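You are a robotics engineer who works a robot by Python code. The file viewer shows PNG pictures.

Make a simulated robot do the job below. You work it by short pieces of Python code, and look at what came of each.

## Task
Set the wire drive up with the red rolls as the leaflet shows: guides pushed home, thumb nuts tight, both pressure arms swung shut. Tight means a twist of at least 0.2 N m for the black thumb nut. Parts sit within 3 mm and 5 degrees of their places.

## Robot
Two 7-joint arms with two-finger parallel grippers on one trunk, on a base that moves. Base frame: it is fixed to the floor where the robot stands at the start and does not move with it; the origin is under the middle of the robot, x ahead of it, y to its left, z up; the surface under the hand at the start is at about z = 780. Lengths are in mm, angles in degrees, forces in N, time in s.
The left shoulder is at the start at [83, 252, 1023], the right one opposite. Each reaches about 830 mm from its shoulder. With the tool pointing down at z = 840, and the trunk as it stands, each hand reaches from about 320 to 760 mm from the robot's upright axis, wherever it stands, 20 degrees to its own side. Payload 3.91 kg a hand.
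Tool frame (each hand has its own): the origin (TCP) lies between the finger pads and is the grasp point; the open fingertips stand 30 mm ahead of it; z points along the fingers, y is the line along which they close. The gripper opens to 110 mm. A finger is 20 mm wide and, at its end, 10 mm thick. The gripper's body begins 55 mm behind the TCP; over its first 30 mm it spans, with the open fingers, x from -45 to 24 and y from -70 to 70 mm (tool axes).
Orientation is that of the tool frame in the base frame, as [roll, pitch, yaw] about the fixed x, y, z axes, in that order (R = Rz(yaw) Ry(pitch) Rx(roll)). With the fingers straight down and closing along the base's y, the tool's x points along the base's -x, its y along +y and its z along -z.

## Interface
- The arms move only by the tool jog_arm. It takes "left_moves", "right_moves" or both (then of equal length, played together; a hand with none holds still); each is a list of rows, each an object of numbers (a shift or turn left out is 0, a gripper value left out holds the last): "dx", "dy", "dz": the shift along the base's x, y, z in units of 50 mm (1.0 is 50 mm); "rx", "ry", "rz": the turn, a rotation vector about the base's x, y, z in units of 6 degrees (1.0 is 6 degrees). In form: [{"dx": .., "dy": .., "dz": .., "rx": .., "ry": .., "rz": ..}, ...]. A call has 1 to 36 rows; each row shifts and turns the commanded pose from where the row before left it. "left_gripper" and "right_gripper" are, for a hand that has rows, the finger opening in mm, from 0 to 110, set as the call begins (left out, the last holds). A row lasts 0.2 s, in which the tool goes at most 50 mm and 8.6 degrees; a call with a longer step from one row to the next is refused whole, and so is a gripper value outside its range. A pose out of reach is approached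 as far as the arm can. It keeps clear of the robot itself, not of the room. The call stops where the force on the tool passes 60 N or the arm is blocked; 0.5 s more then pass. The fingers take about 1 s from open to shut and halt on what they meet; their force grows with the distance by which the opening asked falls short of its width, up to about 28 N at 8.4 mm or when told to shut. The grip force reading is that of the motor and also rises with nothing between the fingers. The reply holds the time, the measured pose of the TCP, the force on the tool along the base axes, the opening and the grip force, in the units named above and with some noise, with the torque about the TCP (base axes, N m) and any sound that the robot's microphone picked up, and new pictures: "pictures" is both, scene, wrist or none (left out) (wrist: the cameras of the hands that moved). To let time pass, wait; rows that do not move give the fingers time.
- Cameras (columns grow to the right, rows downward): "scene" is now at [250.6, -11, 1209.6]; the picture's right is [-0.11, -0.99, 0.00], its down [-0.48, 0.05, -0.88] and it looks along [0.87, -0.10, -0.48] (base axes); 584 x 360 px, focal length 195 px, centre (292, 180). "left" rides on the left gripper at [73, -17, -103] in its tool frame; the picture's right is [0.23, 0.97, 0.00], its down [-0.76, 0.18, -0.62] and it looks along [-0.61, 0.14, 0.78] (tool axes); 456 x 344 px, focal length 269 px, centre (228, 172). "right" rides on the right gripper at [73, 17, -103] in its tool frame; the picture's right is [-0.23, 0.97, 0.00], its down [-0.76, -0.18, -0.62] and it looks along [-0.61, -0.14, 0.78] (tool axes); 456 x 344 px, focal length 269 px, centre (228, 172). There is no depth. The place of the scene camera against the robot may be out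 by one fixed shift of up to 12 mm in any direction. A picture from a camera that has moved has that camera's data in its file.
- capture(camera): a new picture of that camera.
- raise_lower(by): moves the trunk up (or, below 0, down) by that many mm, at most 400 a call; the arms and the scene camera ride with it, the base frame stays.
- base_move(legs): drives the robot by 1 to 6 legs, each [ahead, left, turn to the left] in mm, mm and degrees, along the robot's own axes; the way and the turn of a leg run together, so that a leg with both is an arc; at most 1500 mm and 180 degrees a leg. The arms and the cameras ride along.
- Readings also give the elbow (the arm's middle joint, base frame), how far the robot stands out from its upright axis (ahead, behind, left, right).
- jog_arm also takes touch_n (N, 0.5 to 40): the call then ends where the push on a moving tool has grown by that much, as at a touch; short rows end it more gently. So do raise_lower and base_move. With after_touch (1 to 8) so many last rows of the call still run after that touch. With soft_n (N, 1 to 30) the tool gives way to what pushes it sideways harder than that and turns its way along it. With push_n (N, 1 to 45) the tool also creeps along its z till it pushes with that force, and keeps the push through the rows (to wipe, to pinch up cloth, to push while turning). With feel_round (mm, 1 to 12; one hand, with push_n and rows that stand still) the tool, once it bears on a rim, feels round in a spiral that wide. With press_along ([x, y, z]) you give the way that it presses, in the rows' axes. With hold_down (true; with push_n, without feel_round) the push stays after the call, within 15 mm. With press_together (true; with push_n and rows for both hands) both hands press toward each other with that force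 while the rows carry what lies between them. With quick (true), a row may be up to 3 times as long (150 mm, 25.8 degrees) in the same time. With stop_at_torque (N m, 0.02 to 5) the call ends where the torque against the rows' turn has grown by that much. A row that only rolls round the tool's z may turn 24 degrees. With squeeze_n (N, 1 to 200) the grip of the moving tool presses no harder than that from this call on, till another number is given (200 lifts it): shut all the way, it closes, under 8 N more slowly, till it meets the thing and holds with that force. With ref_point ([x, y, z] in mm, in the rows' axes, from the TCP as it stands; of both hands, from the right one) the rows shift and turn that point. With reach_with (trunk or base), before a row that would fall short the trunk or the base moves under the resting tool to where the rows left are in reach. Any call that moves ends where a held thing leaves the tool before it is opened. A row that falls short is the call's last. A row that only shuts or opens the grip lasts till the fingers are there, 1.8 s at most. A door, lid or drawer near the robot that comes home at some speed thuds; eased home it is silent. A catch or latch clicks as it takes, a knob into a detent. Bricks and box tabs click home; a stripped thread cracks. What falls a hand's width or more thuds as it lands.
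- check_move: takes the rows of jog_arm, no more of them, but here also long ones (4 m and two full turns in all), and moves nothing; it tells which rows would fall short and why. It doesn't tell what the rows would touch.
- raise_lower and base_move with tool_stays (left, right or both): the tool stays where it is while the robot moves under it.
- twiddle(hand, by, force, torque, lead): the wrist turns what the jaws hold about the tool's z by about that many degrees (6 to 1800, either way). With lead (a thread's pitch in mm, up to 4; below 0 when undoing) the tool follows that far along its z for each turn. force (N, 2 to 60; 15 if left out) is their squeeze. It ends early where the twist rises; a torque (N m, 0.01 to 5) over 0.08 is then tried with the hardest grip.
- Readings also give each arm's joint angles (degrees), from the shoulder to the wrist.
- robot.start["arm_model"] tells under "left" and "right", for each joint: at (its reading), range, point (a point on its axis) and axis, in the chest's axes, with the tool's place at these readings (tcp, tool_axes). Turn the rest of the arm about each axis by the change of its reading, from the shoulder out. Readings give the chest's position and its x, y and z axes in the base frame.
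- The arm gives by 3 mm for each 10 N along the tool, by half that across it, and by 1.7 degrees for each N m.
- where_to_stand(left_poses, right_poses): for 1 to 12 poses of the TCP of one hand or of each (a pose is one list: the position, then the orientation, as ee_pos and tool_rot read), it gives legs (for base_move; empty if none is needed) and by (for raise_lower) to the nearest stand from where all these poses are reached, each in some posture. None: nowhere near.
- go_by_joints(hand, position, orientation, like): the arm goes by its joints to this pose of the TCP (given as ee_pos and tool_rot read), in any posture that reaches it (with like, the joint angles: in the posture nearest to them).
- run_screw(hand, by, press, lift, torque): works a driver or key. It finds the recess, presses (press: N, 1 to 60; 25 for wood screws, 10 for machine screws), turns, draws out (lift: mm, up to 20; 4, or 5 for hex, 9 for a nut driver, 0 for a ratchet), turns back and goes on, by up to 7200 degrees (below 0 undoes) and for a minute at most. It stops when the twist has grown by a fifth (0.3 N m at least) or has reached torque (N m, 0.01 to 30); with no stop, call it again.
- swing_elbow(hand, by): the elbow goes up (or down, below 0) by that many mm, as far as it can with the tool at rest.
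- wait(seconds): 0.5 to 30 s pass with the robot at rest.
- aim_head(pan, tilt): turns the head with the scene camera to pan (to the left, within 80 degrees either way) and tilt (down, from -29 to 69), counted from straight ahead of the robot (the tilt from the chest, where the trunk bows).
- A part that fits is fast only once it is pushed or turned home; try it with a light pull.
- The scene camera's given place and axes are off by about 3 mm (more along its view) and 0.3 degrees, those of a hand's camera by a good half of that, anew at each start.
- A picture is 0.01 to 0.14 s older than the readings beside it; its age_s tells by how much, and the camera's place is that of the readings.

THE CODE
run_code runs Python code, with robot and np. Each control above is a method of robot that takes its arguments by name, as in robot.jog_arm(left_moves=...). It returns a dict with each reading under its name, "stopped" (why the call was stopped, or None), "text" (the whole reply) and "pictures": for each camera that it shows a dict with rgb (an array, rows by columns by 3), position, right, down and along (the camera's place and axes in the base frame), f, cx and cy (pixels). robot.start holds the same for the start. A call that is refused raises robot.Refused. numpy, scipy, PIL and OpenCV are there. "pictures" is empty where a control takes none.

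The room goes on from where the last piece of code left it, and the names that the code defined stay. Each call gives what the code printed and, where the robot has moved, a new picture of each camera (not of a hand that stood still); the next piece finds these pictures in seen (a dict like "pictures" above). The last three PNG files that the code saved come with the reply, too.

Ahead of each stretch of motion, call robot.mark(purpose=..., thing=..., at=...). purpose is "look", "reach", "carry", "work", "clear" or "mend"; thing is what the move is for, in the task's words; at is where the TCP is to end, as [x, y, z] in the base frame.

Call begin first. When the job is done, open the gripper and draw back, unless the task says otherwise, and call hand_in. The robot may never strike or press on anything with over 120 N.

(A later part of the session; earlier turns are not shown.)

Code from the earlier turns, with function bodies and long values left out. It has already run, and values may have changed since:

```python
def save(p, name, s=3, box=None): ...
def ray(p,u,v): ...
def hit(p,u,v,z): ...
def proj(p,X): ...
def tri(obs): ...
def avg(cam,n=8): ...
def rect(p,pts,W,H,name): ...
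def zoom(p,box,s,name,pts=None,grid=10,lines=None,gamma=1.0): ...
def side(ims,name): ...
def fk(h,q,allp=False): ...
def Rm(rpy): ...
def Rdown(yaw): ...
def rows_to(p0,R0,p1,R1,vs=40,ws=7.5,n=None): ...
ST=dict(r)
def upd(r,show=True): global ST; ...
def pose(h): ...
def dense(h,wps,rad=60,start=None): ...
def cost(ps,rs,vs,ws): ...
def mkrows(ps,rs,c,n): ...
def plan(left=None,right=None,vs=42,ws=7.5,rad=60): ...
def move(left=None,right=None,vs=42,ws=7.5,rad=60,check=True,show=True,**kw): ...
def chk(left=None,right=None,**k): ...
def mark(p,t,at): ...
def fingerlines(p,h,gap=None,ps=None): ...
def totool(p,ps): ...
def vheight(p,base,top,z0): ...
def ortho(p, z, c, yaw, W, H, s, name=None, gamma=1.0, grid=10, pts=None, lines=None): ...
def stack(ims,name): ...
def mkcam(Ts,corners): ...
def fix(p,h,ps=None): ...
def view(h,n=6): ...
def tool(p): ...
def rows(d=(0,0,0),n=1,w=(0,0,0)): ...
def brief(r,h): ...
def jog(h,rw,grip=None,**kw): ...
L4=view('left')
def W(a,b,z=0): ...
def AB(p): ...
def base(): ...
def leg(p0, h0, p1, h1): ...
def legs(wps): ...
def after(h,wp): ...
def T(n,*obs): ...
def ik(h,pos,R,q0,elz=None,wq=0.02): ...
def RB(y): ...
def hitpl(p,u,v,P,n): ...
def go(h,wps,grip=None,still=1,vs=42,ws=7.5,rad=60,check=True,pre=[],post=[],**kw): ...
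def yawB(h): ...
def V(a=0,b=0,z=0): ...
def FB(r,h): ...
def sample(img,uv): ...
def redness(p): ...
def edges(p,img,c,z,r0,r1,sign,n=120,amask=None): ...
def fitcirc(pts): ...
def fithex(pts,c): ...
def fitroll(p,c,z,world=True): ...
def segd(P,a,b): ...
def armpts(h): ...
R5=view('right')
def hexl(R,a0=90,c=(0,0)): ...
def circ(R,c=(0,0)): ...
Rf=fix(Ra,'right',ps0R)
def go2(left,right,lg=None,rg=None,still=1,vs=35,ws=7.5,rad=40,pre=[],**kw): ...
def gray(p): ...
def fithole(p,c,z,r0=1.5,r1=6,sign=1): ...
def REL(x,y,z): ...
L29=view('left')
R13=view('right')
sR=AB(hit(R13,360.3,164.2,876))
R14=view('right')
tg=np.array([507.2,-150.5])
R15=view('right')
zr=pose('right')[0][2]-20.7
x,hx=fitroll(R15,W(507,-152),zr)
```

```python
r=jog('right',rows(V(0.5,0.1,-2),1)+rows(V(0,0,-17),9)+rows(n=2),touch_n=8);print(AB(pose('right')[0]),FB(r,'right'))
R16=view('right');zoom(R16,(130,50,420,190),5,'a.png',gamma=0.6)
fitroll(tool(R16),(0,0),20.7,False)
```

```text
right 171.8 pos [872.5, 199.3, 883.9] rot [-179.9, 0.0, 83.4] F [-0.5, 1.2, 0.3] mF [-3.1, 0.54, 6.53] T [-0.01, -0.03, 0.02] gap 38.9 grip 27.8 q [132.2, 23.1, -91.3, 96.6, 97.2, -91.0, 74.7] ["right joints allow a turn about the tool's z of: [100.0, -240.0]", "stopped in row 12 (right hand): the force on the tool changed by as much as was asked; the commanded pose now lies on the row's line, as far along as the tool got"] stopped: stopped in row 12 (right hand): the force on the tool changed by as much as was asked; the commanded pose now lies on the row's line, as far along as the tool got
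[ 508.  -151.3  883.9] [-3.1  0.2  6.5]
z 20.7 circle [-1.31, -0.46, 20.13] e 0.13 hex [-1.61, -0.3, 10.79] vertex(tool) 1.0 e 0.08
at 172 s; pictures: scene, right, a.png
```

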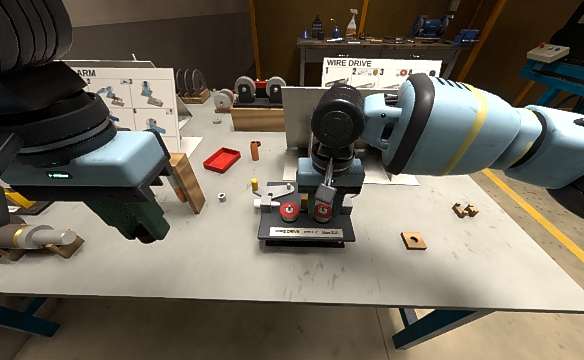

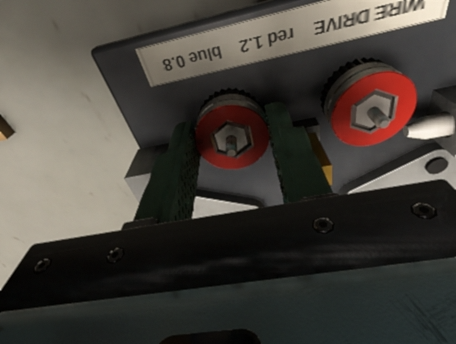

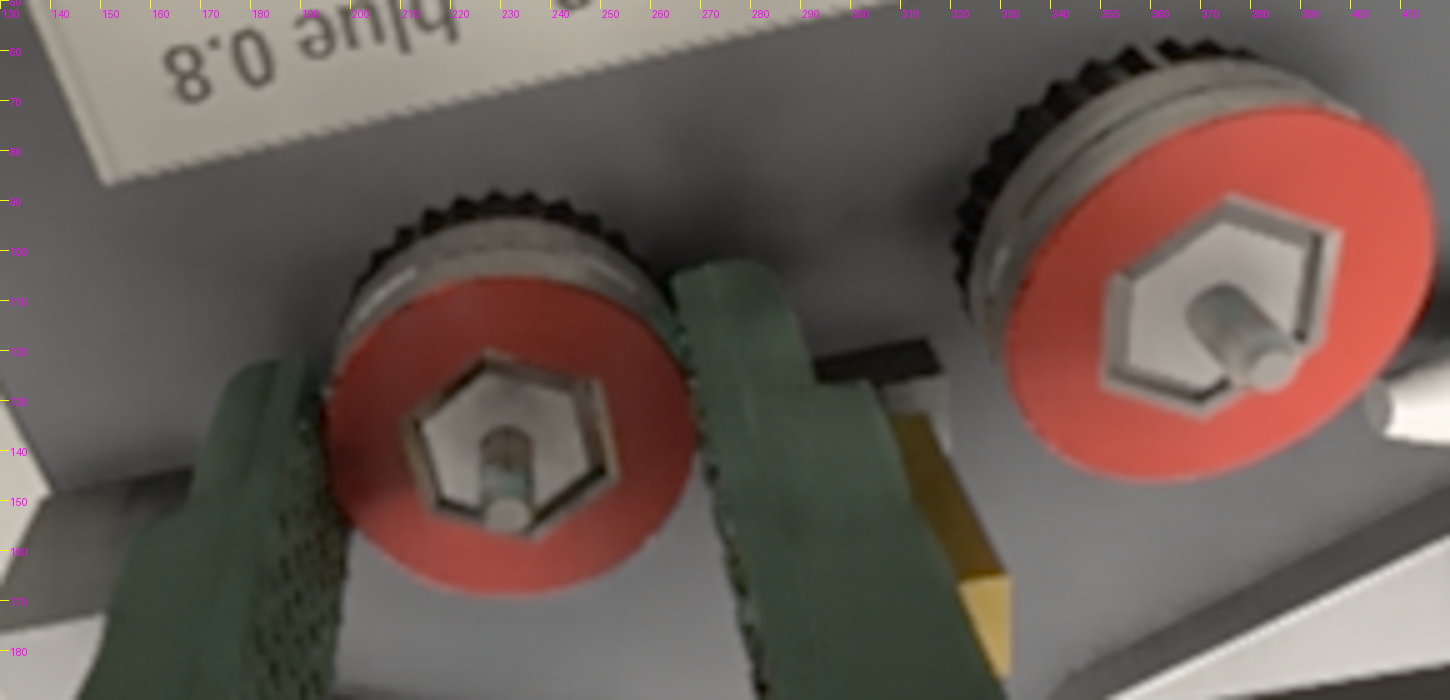

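```python
mark("clear","red roll",REL(385,-220,990))
r=jog('right',rows(n=2),grip=48)
r=go('right',[(W(508,-151,960),None),(REL(385,-220,990),RB(-90))],rad=35,still=0)
mark("carry","black thumb nut",W(579,-152,911))
r=go('left',[(W(579,-152,965),RB(-5)),(W(578.5,-152,919),RB(0))],vs=36,rad=25)
L30=view('left');zn=pose('left')[0][2]-18.2
x,hx=fitroll(L30,W(579,-152),863);print(fithole(tool(L30),(0,0),18.2,1,7))
side([ortho(L30,863,W(579,-152)[:2],-6.25,60,60,11,gamma=0.6,grid=5,lines=[circ(20,AB([*x[:2],0])[:2]-[579,-152])]),zoom(L30,(170,60,300,170),6,None,gamma=0.6)],'a.png')
```

```text
right 172.8 pos [872.4, 199.3, 883.8] rot [-179.9, 0.0, 83.4] F [-1.3, 0.6, 0.4] mF [-0.13, 0.12, 0.46] T [0.02, 0.05, 0.02] gap 47.7 grip 0.1 q [132.2, 23.1, -91.3, 96.6, 97.2, -91.0, 74.7] ["right joints allow a turn about the tool's z of: [100.0, -240.0]"] stopped: None
right 174.9 pos [739.9, 347.2, 988.8] rot [179.9, 0.0, 83.9] F [-0.1, -0.6, -0.2] mF None T [0.0, 0.0, -0.05] gap 47.7 grip 0.0 q [143.3, 53.1, -79.9, 127.5, 114.9, -102.3, 79.0] ["right joints allow a turn about the tool's z of: [100.0, -250.0]"] stopped: None
  AB [360.1 -18.7 988.8] yaw -89.9
left 178.1 pos [943.6, 190.2, 918.9] rot [-179.8, -0.2, 173.8] F [0.5, 0.6, -0.5] mF None T [-0.04, 0.02, -0.02] gap 24.8 grip 27.9 q [147.0, 10.3, -104.9, 86.4, 112.9, -81.4, 160.5] ["left joints allow a turn about the tool's z of: [330.0, -30.0]"] stopped: None
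  AB [ 579.7 -152.6  918.9] yaw 0.1
z 863 circle [ 579.7 -152.5  863. ] R 20.13 e 0.07 hex [ 580.5 -152.2  863. ] AF 22.22 vertex(bench) 28.7 e 0.27
([-0.63, -0.04, 3.29], np.float64(0.05))
at 178 s; pictures: scene, right, left, a.png
```

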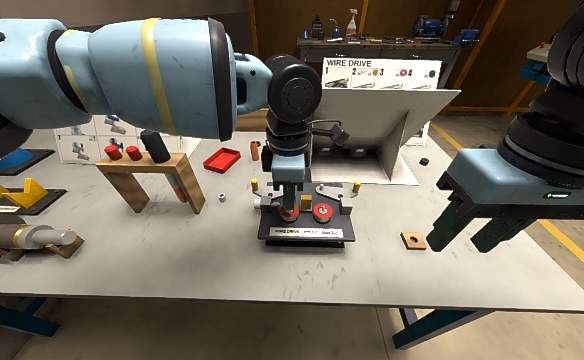

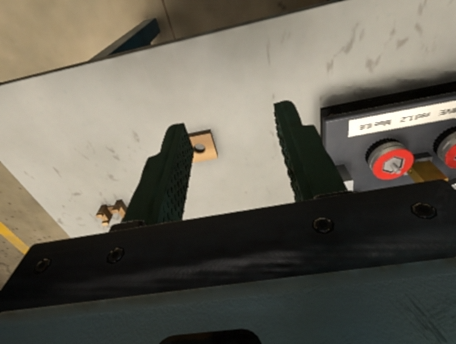

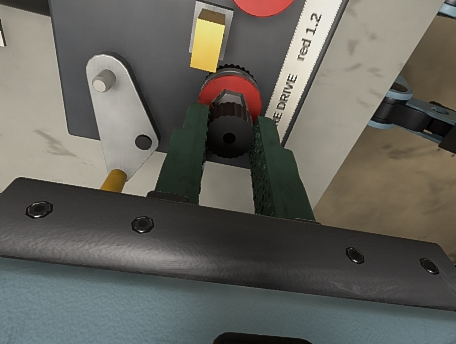

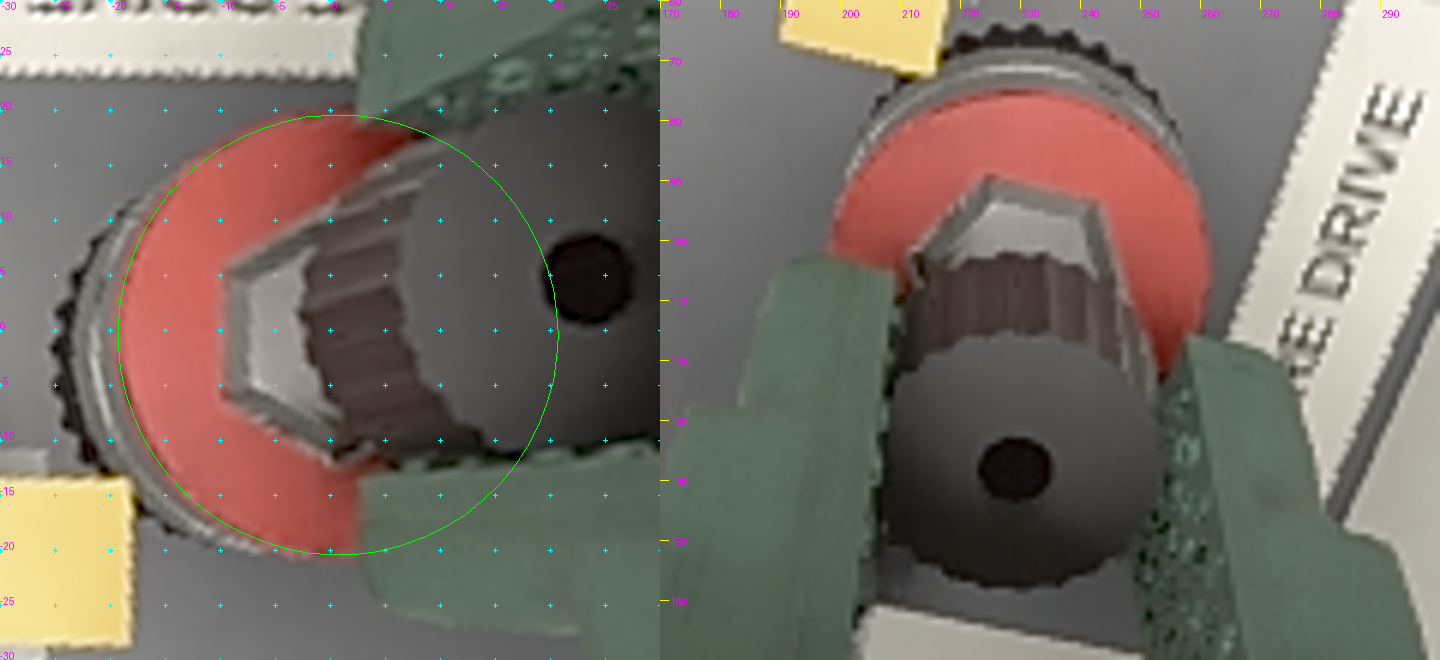

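```python
r=jog('left',rows(V(-0.8,0.1,-4),1)+rows(V(0,0,-13),10)+rows(n=2),touch_n=4);print(AB(pose('left')[0]),FB(r,'left'))
L31=view('left')
def nutinfo(p,h,zt,c):
    pos,R=pose(h);hl,e=fithole(tool(p),(0,0),zt,1,7);print('hole(tool)',hl,e,'world',AB(pos+R@[hl[0],hl[1],zt]))
    fitroll(p,c,863.5)
nutinfo(L31,'left',18.2,W(579,-152))
zoom(L31,(170,60,300,170),8,'a.png',gamma=0.5)
```

```text
left 180.3 pos [941.8, 191.9, 908.7] rot [-179.8, -0.1, 173.6] F [-0.1, 0.6, -0.8] mF None T [0.01, 0.0, 0.02] gap 24.8 grip 28.2 q [146.1, 10.2, -105.2, 86.7, 112.0, -80.7, 160.8] ["left joints allow a turn about the tool's z of: [330.0, -30.0]", "stopped in row 9 (left hand): the force on the tool changed by as much as was asked; the commanded pose now lies on the row's line, as far along as the tool got"] stopped: stopped in row 9 (left hand): the force on the tool changed by as much as was asked; the commanded pose now lies on the row's line, as far along as the tool got
[ 577.7 -151.1  908.7] [-0.2  0.6 -0.8]
hole(tool) [-0.63, -0.03, 3.28] 0.04 world [ 578.3 -151.2  890.5]
z 863.5 circle [ 577.5 -150.9  863.5] R 19.70 e 0.14 hex [ 578.4 -150.4  863.5] AF 21.90 vertex(bench) 32.0 e 0.39
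at 180 s; pictures: scene, left, a.png
```

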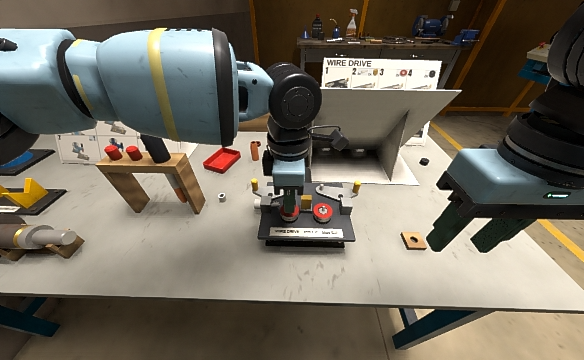

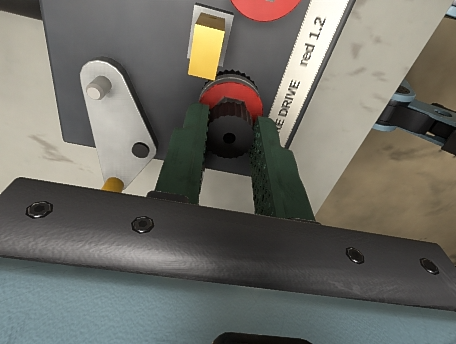

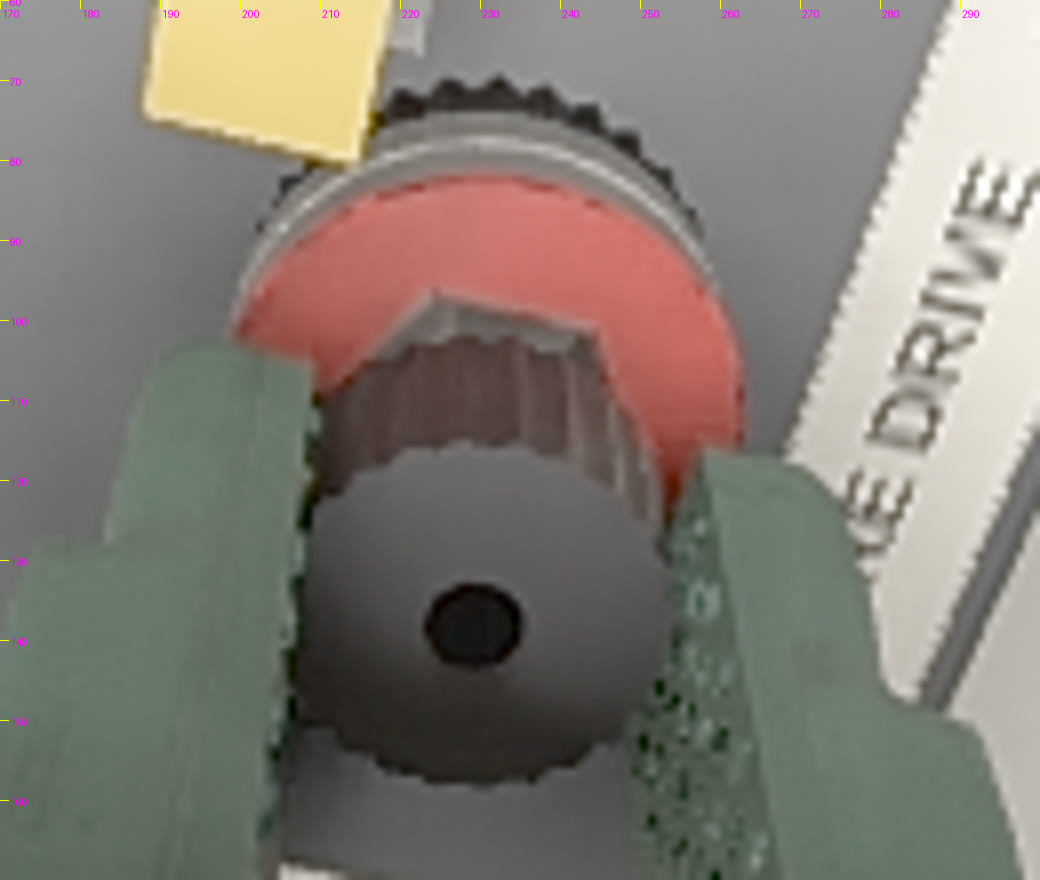

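```python
mark("work","black thumb nut",W(579,-152,898))
rw=rows(w=(0,0,-310),n=13)+rows(n=2)
print(robot.check_move(left_moves=rw)['text'])
r=jog('left',rw,push_n=4,stop_at_torque=0.15);print(AB(pose('left')[0]),FB(r,'left'),yawB('left'))
L32=view('left');nutinfo(L32,'left',18.2,W(579,-152))
zoom(L32,(140,40,330,180),6,'a.png',gamma=0.5)
```

```text
every row is in reach
left 184.5 pos [942.7, 191.1, 902.0] rot [-179.8, 0.0, -136.2] F [2.1, 4.5, 3.9] mF [2.73, 3.83, 4.07] T [0.06, -0.05, 0.03] gap 24.7 grip 28.4 q [126.3, 11.2, -80.4, 86.8, 91.2, -100.1, -144.9] ["left joints allow a turn about the tool's z of: [20.0, -320.0]"] stopped: None
[ 578.7 -151.8  902. ] [2.3 4.1 4.1] 50.05000000000001
hole(tool) [-0.38, -0.0, 3.13] 0.08 world [ 579.  -151.6  883.8]
z 863.5 circle [ 577.9 -153.7  863.5] R 18.29 e 0.59 hex [ 577.1 -152.6  863.5] AF 19.46 vertex(bench) 3.4 e 0.74
at 185 s; pictures: scene, left, a.png
```

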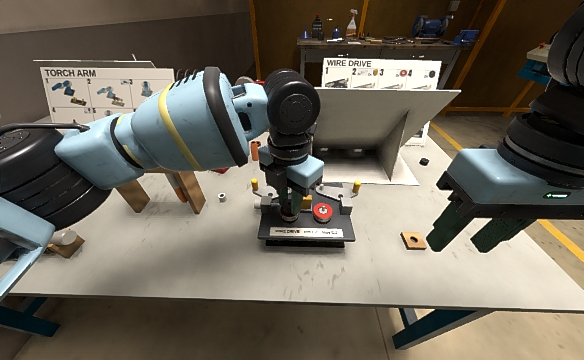

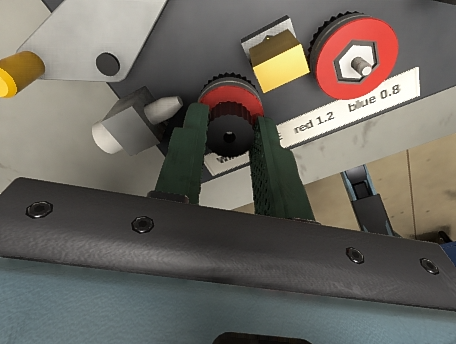

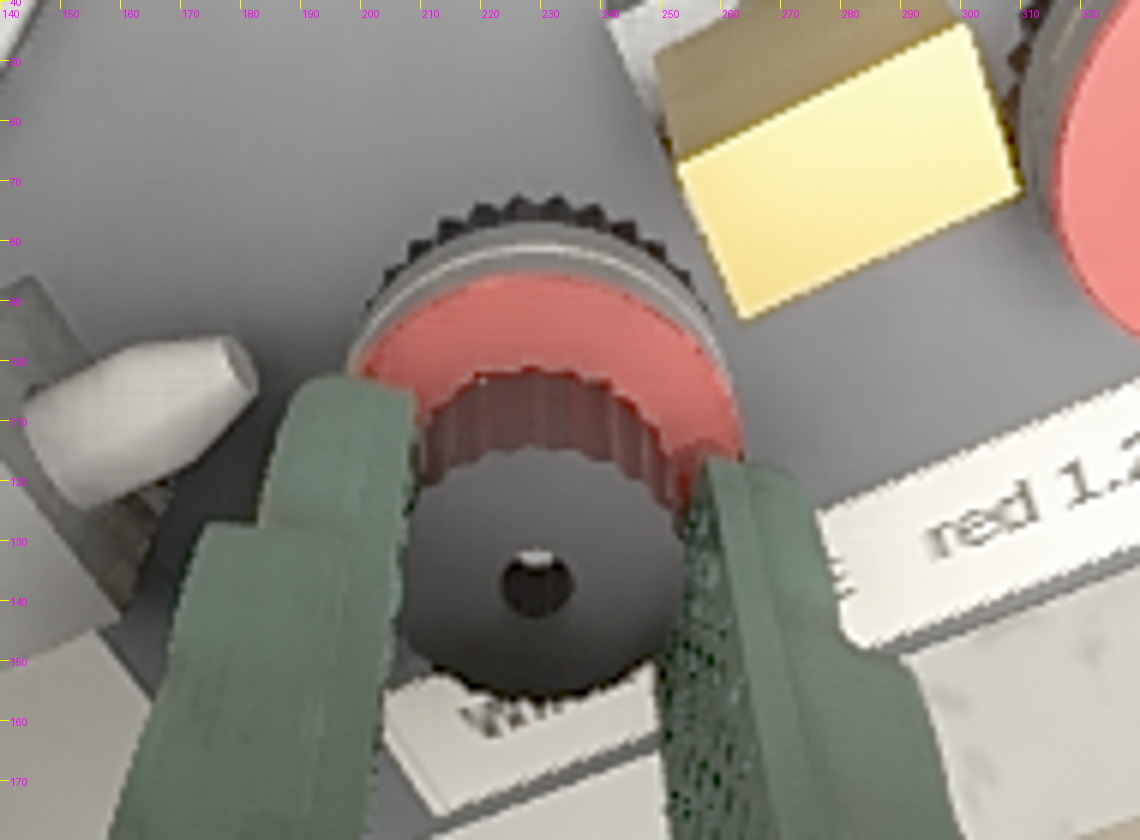

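```python
def windback(h,ang=310,d=(0,0,0),lift=13):
    n=int(np.ceil(ang/23.9));w=(0,0,ang/n)
    rw=rows(n=1)+rows(np.array(d)+[0,0,lift],1,(0,0,6))+rows((0,0,0),n,(0,0,ang-12))+rows((0,0,-lift),1,(0,0,6))+rows(n=1)
    return jog(h,rw,grip=33)
r=windback('left',310,V(0.7,1.2,1.2));print(AB(pose('left')[0]),yawB('left'))
L33=view('left');zt=pose('left')[0][2]-883.8;nutinfo(L33,'left',zt,W(579,-152))
zoom(L33,(140,40,330,180),6,'a.png',gamma=0.5)
```

```text
left 188.3 pos [942.4, 191.0, 901.5] rot [180.0, 0.1, 173.7] F [-0.3, 0.1, -1.1] mF None T [0.01, 0.02, 0.04] gap 32.9 grip 0.1 q [130.2, 11.6, -85.8, 86.9, 95.3, -95.8, 164.9] ["left joints allow a turn about the tool's z of: [330.0, -10.0]"] stopped: None
[ 578.4 -151.9  901.5] -0.05000000000001137
hole(tool) [-0.55, 0.48, 3.19] 0.1 world [ 579.  -151.5  883.8]
z 863.5 circle [ 577.7 -151.3  863.5] R 19.22 e 0.22 hex [ 577.9 -151.8  863.5] AF 21.17 vertex(bench) 22.4 e 1.12
at 188 s; pictures: scene, left, a.png
```

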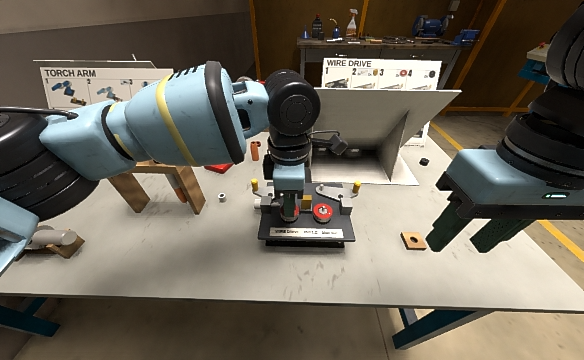

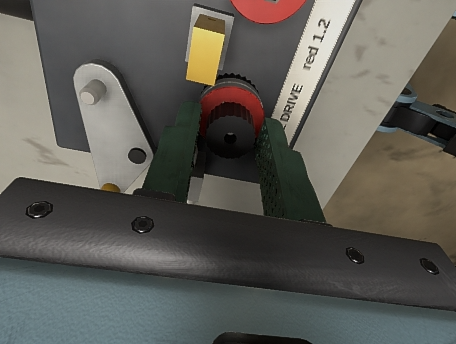

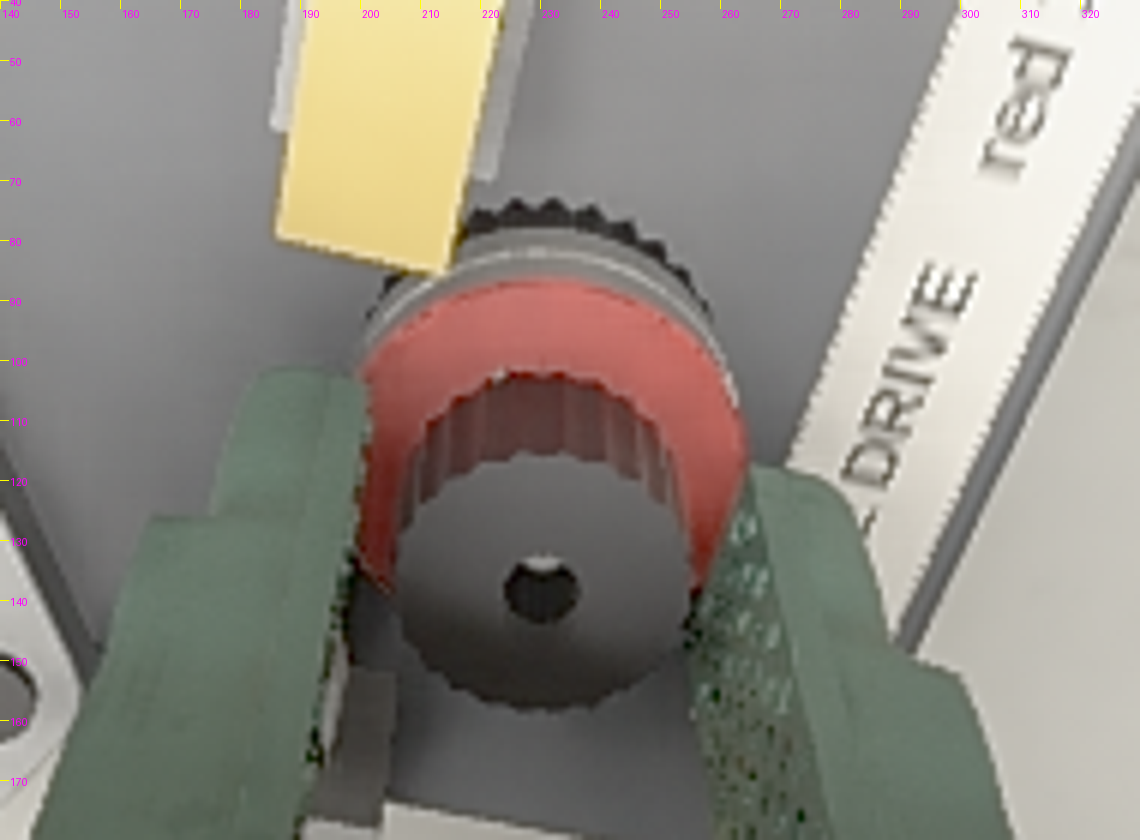

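```python
def stroke(h,ang=310,d=(0,0,0),tq=0.15):
    jog(h,rows(d,1)+rows(n=1),grip=0)
    y0=yawB(h);z0=pose(h)[0][2]
    r=jog(h,rows(w=(0,0,-ang),n=int(np.ceil(ang/23.9)))+rows(n=1),push_n=3,stop_at_torque=tq)
    print('  AB',AB(pose(h)[0]),'dz %.1f'%(pose(h)[0][2]-z0),'turned %.0f'%((y0-yawB(h))%360),FB(r,h));return r
r=stroke('left',310,V(0.5,0.4,0))
L34=view('left');print(fithole(tool(L34),(0,0),17.7,1,7))
zoom(L34,(140,40,330,180),5,'a.png',gamma=0.5)
```

```text
left 189.1 pos [942.4, 191.5, 901.7] rot [180.0, 0.1, 173.7] F [0.4, 0.6, -0.3] mF None T [0.0, 0.02, 0.02] gap 24.9 grip 27.9 q [130.2, 11.7, -85.7, 86.9, 95.3, -95.8, 164.9] ["left joints allow a turn about the tool's z of: [330.0, -10.0]"] stopped: None
left 193.3 pos [943.6, 189.9, 901.2] rot [179.8, 0.0, -136.7] F [0.2, -0.7, 2.7] mF None T [0.01, -0.07, 0.02] gap 24.9 grip 27.7 q [122.8, 10.6, -76.1, 87.0, 87.6, -103.4, -145.4] ["left joints allow a turn about the tool's z of: [20.0, -310.0]"] stopped: None
  AB [ 579.7 -152.9  901.2] dz -0.5 turned 310 [ 0.3 -0.7  2.7]
([-0.58, 0.06, 3.07], np.float64(0.23))
at 193 s; pictures: scene, left, a.png
```

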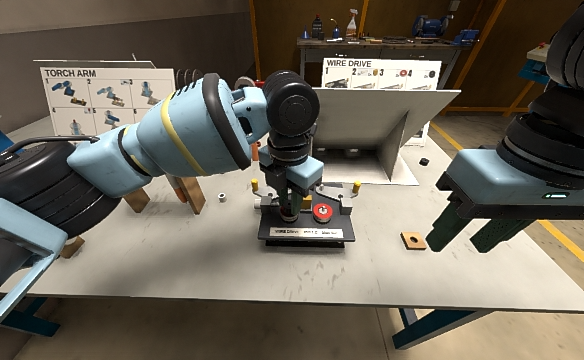

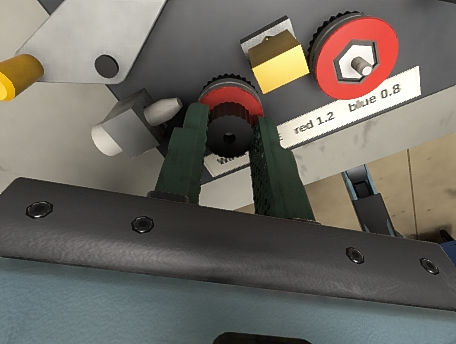

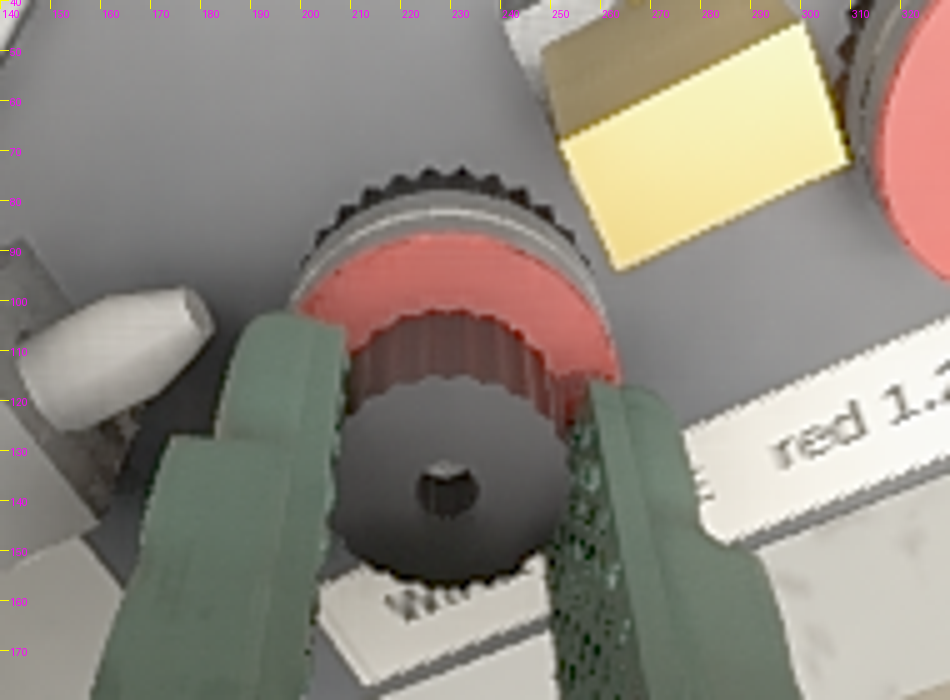

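```python
def centre(h,zt):
    p=view(h,4);hl,e=fithole(tool(p),(0,0),zt,1,7);R=pose(h)[1];d=R@[hl[0],hl[1],0];d[2]=0
    print('  hole',hl,e);assert np.linalg.norm(d)<3;return d*0.8,p
for i in range(3):
    ztop=pose('left')[0][2]-17.7
    r=windback('left',(-3-yawB('left'))%360,V(0,0,1.0))
    assert not r['stopped']
    d,p=centre('left',pose('left')[0][2]-ztop)
    r=stroke('left',312,d)
    if r['stopped']:break
L35=view('left');print(AB(ST['left_elbow']))
zoom(L35,(140,40,330,180),5,'a.png',gamma=0.5)
```

```text
left 197.4 pos [943.7, 190.3, 901.2] rot [179.9, 0.1, 171.0] F [0.3, -1.1, 0.4] mF None T [-0.04, -0.01, 0.04] gap 32.8 grip 0.1 q [127.8, 11.5, -83.1, 86.9, 93.0, -97.9, 162.3] ["left joints allow a turn about the tool's z of: [330.0, -10.0]"] stopped: None
  hole [-0.09, 0.1, 3.09] 0.19
left 198.2 pos [943.7, 190.4, 901.0] rot [179.8, 0.1, 171.0] F [-0.2, 1.3, 0.5] mF None T [0.02, -0.02, 0.02] gap 24.6 grip 28.0 q [127.8, 11.5, -83.1, 87.0, 93.0, -97.9, 162.3] ["left joints allow a turn about the tool's z of: [330.0, -10.0]"] stopped: None
left 202.3 pos [941.6, 190.0, 899.9] rot [179.9, -0.2, -141.3] F [1.1, -0.3, 3.1] mF None T [0.0, -0.02, 0.03] gap 24.6 grip 27.8 q [122.1, 10.7, -75.8, 87.2, 87.0, -103.5, -150.0] ["left joints allow a turn about the tool's z of: [20.0, -320.0]"] stopped: None
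  AB [ 577.7 -153.   899.9] dz -1.1 turned 312 [ 1.1 -0.2  3.1]
left 206.5 pos [941.6, 190.5, 900.1] rot [-179.9, 0.2, 171.0] F [-0.4, -0.6, 1.0] mF None T [-0.03, 0.01, -0.01] gap 32.5 grip 0.0 q [126.2, 11.4, -81.2, 87.2, 91.4, -99.3, 162.5] ["left joints allow a turn about the tool's z of: [330.0, -10.0]"] stopped: None
  hole [-0.43, -0.06, 2.93] 0.27
left 207.2 pos [941.5, 190.3, 900.0] rot [-179.8, 0.2, 171.0] F [-1.0, -0.7, -0.6] mF None T [-0.02, -0.04, 0.02] gap 24.3 grip 27.8 q [126.2, 11.4, -81.2, 87.2, 91.3, -99.3, 162.5] ["left joints allow a turn about the tool's z of: [330.0, -10.0]"] stopped: None
left 211.3 pos [942.5, 191.2, 898.0] rot [-179.9, 0.2, -141.2] F [0.1, 1.1, 2.6] mF None T [-0.02, -0.01, 0.03] gap 24.3 grip 28.2 q [121.8, 10.5, -75.5, 87.1, 86.7, -103.9, -149.8] ["left joints allow a turn about the tool's z of: [20.0, -320.0]"] stopped: None
  AB [ 578.5 -151.7  898. ] dz -2.0 turned 312 [-0.   1.1  2.6]
left 215.4 pos [943.0, 191.1, 898.0] rot [179.9, 0.0, 171.0] F [-1.0, 0.7, 0.1] mF None T [-0.02, 0.0, -0.03] gap 33.3 grip 0.2 q [133.6, 12.0, -90.9, 87.2, 99.0, -91.5, 161.6] ["left joints allow a turn about the tool's z of: [330.0, -10.0]"] stopped: None
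  hole [-0.13, 0.44, 2.69] 0.35
left 216.2 pos [943.0, 191.3, 897.9] rot [179.9, 0.0, 171.0] F [0.7, -1.0, 0.4] mF None T [0.03, -0.01, -0.02] gap 24.2 grip 28.0 q [133.6, 12.0, -90.9, 87.2, 99.0, -91.5, 161.6] ["left joints allow a turn about the tool's z of: [330.0, -10.0]"] stopped: None
left 220.5 pos [943.3, 190.4, 897.5] rot [179.9, -0.3, -141.3] F [1.1, -0.7, 1.9] mF None T [0.06, 0.02, 0.02] gap 24.3 grip 28.0 q [123.3, 11.2, -77.6, 87.6, 88.3, -101.9, -149.8] ["left joints allow a turn about the tool's z of: [20.0, -320.0]"] stopped: None
  AB [ 579.3 -152.4  897.5] dz -0.4 turned 312 [ 1.2 -0.6  1.9]
[ 861.9  -45.  1026.1]
at 221 s; pictures: scene, left, a.png
```

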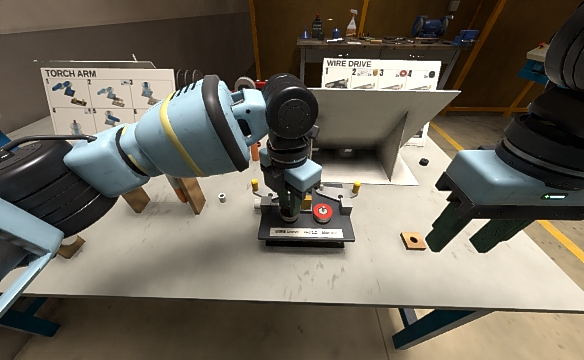

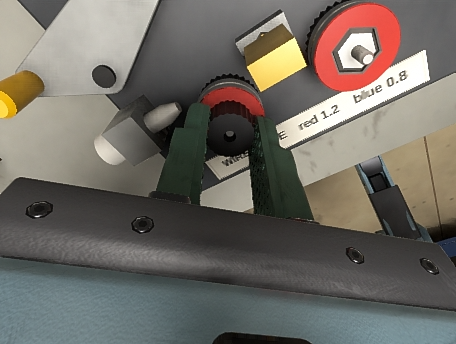

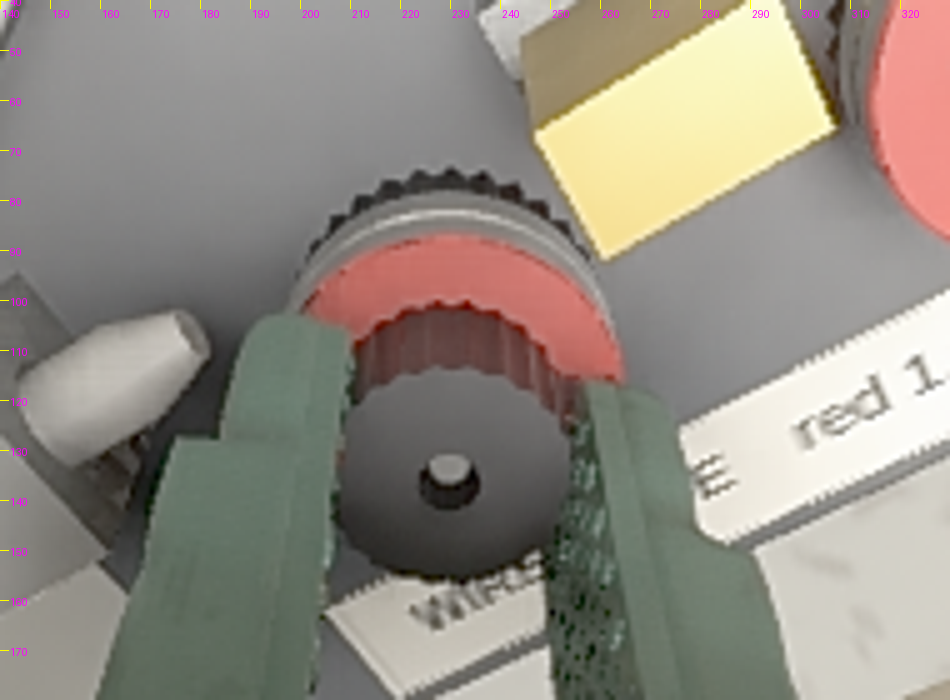

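```python
def stroke(h,ang=310,d=(0,0,0),tq=0.12,sq=200,step=23.9):
    jog(h,rows(d,1)+rows(n=1 if sq==200 else 3),grip=0,squeeze_n=sq)
    y0=yawB(h);z0=pose(h)[0][2]
    r=jog(h,rows(w=(0,0,-ang),n=int(np.ceil(ang/step)))+rows(n=1),push_n=3,stop_at_torque=tq)
    print('  AB',AB(pose(h)[0]),'dz %.1f'%(pose(h)[0][2]-z0),'turned %.0f'%((y0-yawB(h))%360),FB(r,h));return r
r=windback('left',(-3-yawB('left'))%360,V(0,0,0.8))
d,p=centre('left',18.3)
r=stroke('left',312,d*0.6,sq=15,step=16)
L36=view('left');zoom(L36,(140,40,330,180),5,'a.png',gamma=0.5)
```

```text
left 224.5 pos [943.6, 190.5, 897.6] rot [180.0, 0.1, 171.1] F [-0.1, 0.2, -0.1] mF None T [0.0, 0.02, 0.01] gap 33.0 grip 0.1 q [129.8, 12.0, -86.1, 87.5, 95.1, -95.2, 162.4] ["left joints allow a turn about the tool's z of: [330.0, -10.0]"] stopped: None
  hole [0.56, -0.39, 3.28] 0.08
left 225.9 pos [942.9, 190.2, 897.8] rot [180.0, 0.1, 171.1] F [0.1, -1.0, -0.5] mF [0.12, -0.7, 0.28] T [0.0, 0.02, 0.02] gap 23.9 grip 12.9 q [129.8, 11.9, -86.1, 87.3, 95.1, -95.2, 162.3] ["left joints allow a turn about the tool's z of: [330.0, -10.0]"] stopped: None
left 227.1 pos [942.9, 190.3, 897.5] rot [-180.0, -0.1, 142.8] F [-0.5, -0.2, 0.7] mF None T [-0.01, -0.02, -0.12] gap 23.3 grip 13.8 q [128.0, 11.8, -83.7, 87.4, 93.1, -97.1, 134.3] ["left joints allow a turn about the tool's z of: [300.0, -40.0]", 'stopped in row 4 (left hand): the torque grew by the amount asked; the commanded pose is now the measured one'] stopped: stopped in row 4 (left hand): the torque grew by the amount asked; the commanded pose is now the measured one
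  AB [ 579.  -152.6  897.5] dz -0.3 turned 28 [-0.5 -0.3  0.7]
at 227 s; pictures: scene, left, a.png
```

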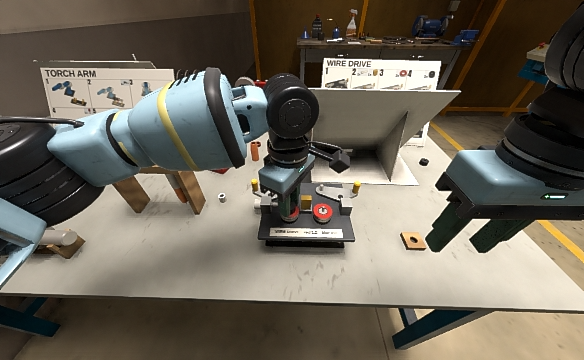

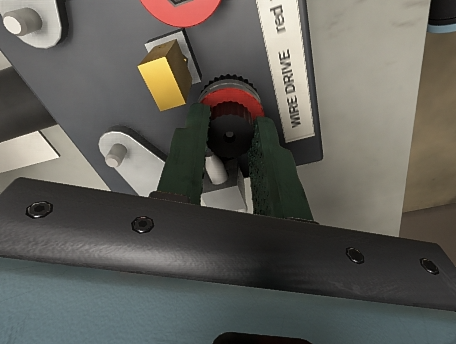

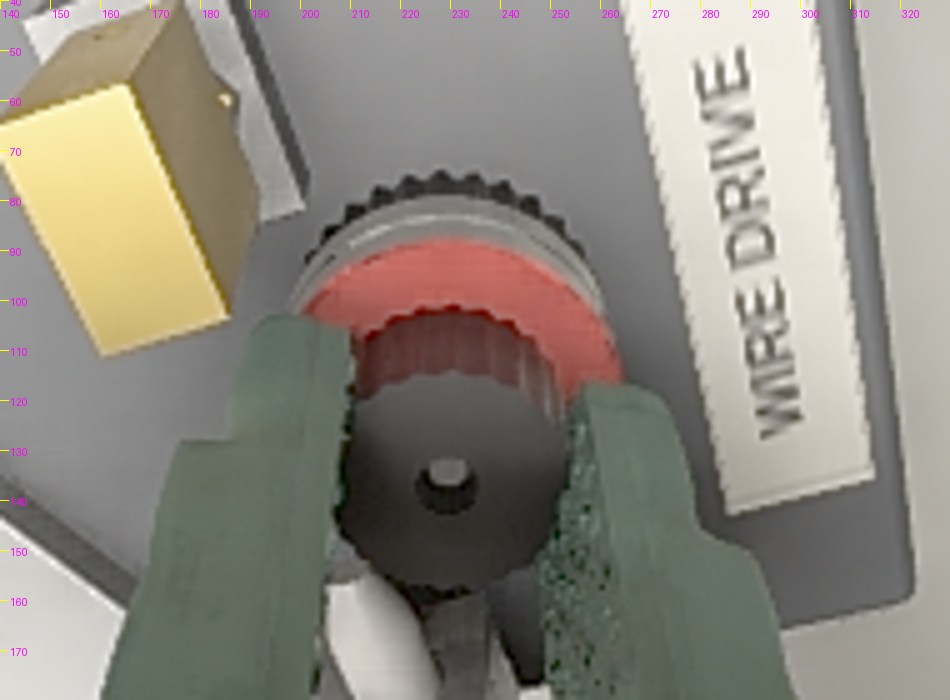

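```python
def tighten(h,goal=0.32,maxn=14):
    t=0
    for i in range(maxn):
        a=5 if t<0.12 else 2.5
        r=robot.jog_arm(**{h+'_moves':rows(w=(0,0,-a),n=2),h+'_gripper':0},squeeze_n=200);upd(r,False)
        t=r[h+'_ft_torque'][2];print(round(yawB(h),1),r[h+'_ft_torque'],r[h+'_contact_force'],r[h+'_finger_gap'],r[h+'_grasp_force'],pose(h)[0][2],r.get('heard'),r['stopped'])
        if t>=goal or r['stopped'] or r.get('heard'):break
    return r
r=tighten('left',maxn=8)
L37=view('left');side([zoom(p,(180,70,290,170),7,None,gamma=0.5) for p in(L36,L37)],'a.png')
```

```text
-35.4 [-0.01, 0.02, 0.1] [0.2, -0.7, -0.2] 23.2 27.2 897.5 None None
-40.2 [0.01, -0.03, 0.21] [0.0, 0.7, 0.2] 23.2 27.5 897.5 None None
-42.8 [0.04, -0.07, 0.23] [-0.3, -0.1, 1.0] 23.2 27.5 897.5 None None
-45.2 [0.03, 0.12, 0.34] [1.1, 0.6, 0.7] 23.2 26.8 897.5 None None
at 230 s; pictures: scene, left, a.png
```

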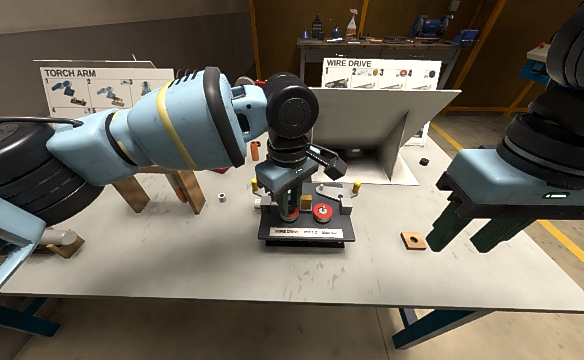

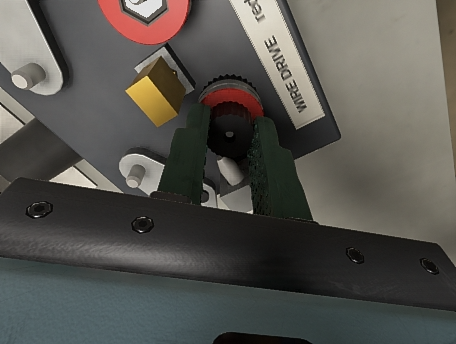

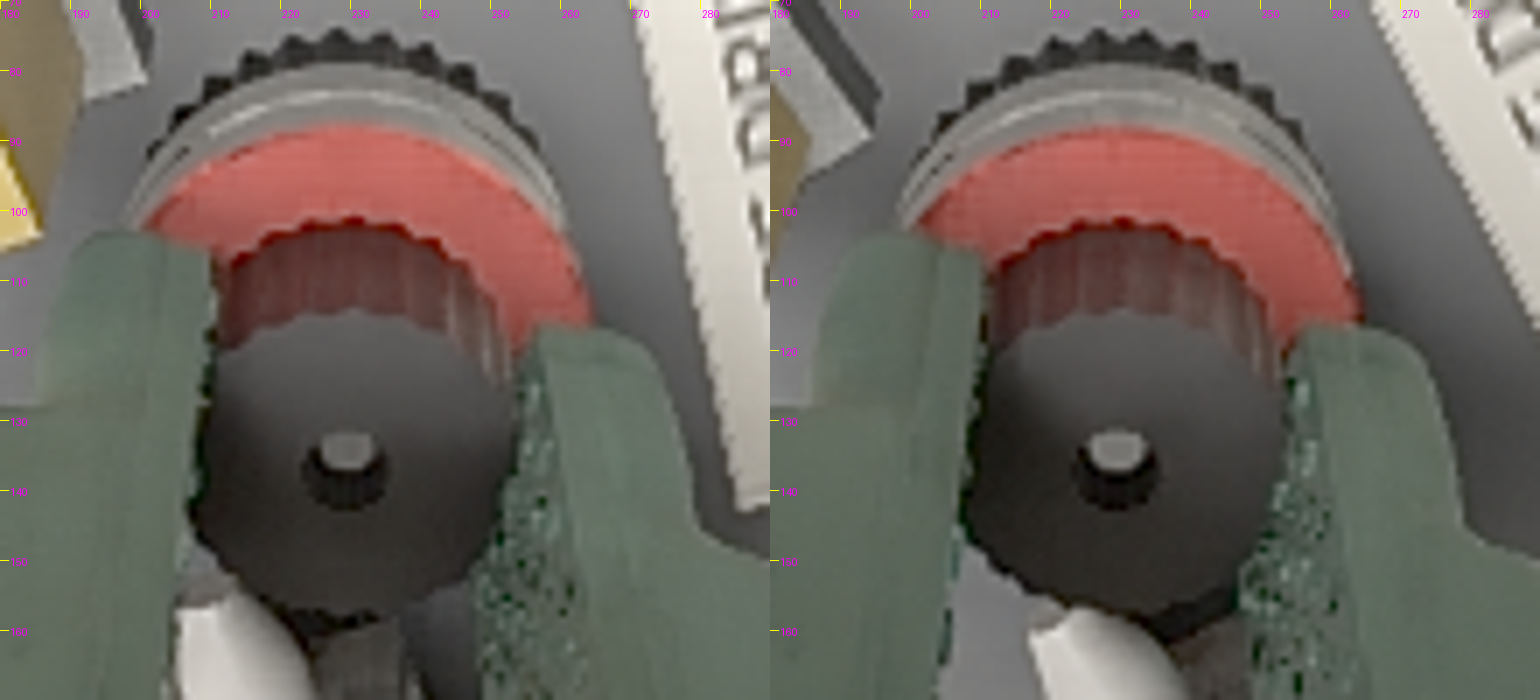

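```python
mark("clear","black thumb nut",REL(385,200,990))
r=jog('left',rows(n=2),grip=30)
p=pose('left')[0]
r=go('left',[(p+[0,0,30],None),(p+[0,0,65],RB(-55)),(REL(385,200,990),RB(-90))],rad=30,still=0)
print('nut A',AB(hit(L4,55.5,38.5,796)),AB(hit(Rf,386,68.3,796)),'leaflet',AB(hit(L4,162,110,782)))
wps=[(0,425,-90),(-400,20,0)]
mark("reach","black thumb nut",after('right',wps[-1]))
r=upd(robot.base_move(legs=legs(wps)));print(base())
S14=avg('scene');R17=view('right')
zoom(S14,(0,0,584,360),2.5,'a.png',grid=50);zoom(R17,(0,0,456,250),3,'c.png',grid=20)
```

```text
left 230.3 pos [942.9, 190.3, 897.5] rot [-179.9, -0.1, 128.0] F [0.7, 0.8, 0.0] mF [0.41, 0.26, 0.39] T [0.04, 0.01, -0.03] gap 30.3 grip 0.0 q [128.1, 11.8, -83.6, 87.4, 93.3, -97.1, 119.5] ["left joints allow a turn about the tool's z of: [290.0, -50.0]"] stopped: None
left 232.6 pos [1158.8, 309.4, 989.9] rot [179.9, 0.1, 84.1] F [0.1, -0.5, 0.2] mF None T [0.0, -0.02, -0.01] gap 30.3 grip 0.1 q [139.6, 50.9, -75.6, 127.6, 114.1, -104.2, 80.3] ["left joints allow a turn about the tool's z of: [250.0, -100.0]"] stopped: None
  AB [780.6 -10.7 989.9] yaw -89.7
nut A [ 118.6 -437.3  796. ] [ 118.7 -436.9  796. ] leaflet [ 182.9 -324.3  782. ]
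time_s: 243.7 | left_ee_pos: [383.0, 632.5, 989.7] | left_tool_rot: [180.0, 0.1, 172.5] | left_contact_force: [0.2, -0.2, -0.2] | left_ft_torque: [0.0, 0.03, -0.03] | left_finger_gap: 30.3 | left_grasp_force: 0.1 | left_joint angles: [139.5, 51.0, -75.6, 127.6, 113.9, -104.2, 80.2] | right_ee_pos: [334.6, 215.2, 988.3] | right_tool_rot: [-180.0, -0.2, 172.4] | right_contact_force: [-0.8, -0.2, 0.1] | right_ft_torque: [-0.02, 0.01, -0.01] | right_finger_gap: 47.7 | right_grasp_force: 0.1 | right_joint angles: [143.1, 53.1, -80.1, 127.6, 114.7, -102.2, 78.9] | robot x, y, heading: [-12.8, 471.3, -6.7] | chest position: [49.6, 465.9, 1036.4] | cut short: leg 2 | stopped: None
(array([-401.7,   22.7]), -0.4500000000000002)
at 244 s; pictures: scene, right, left, a.png, c.png
```

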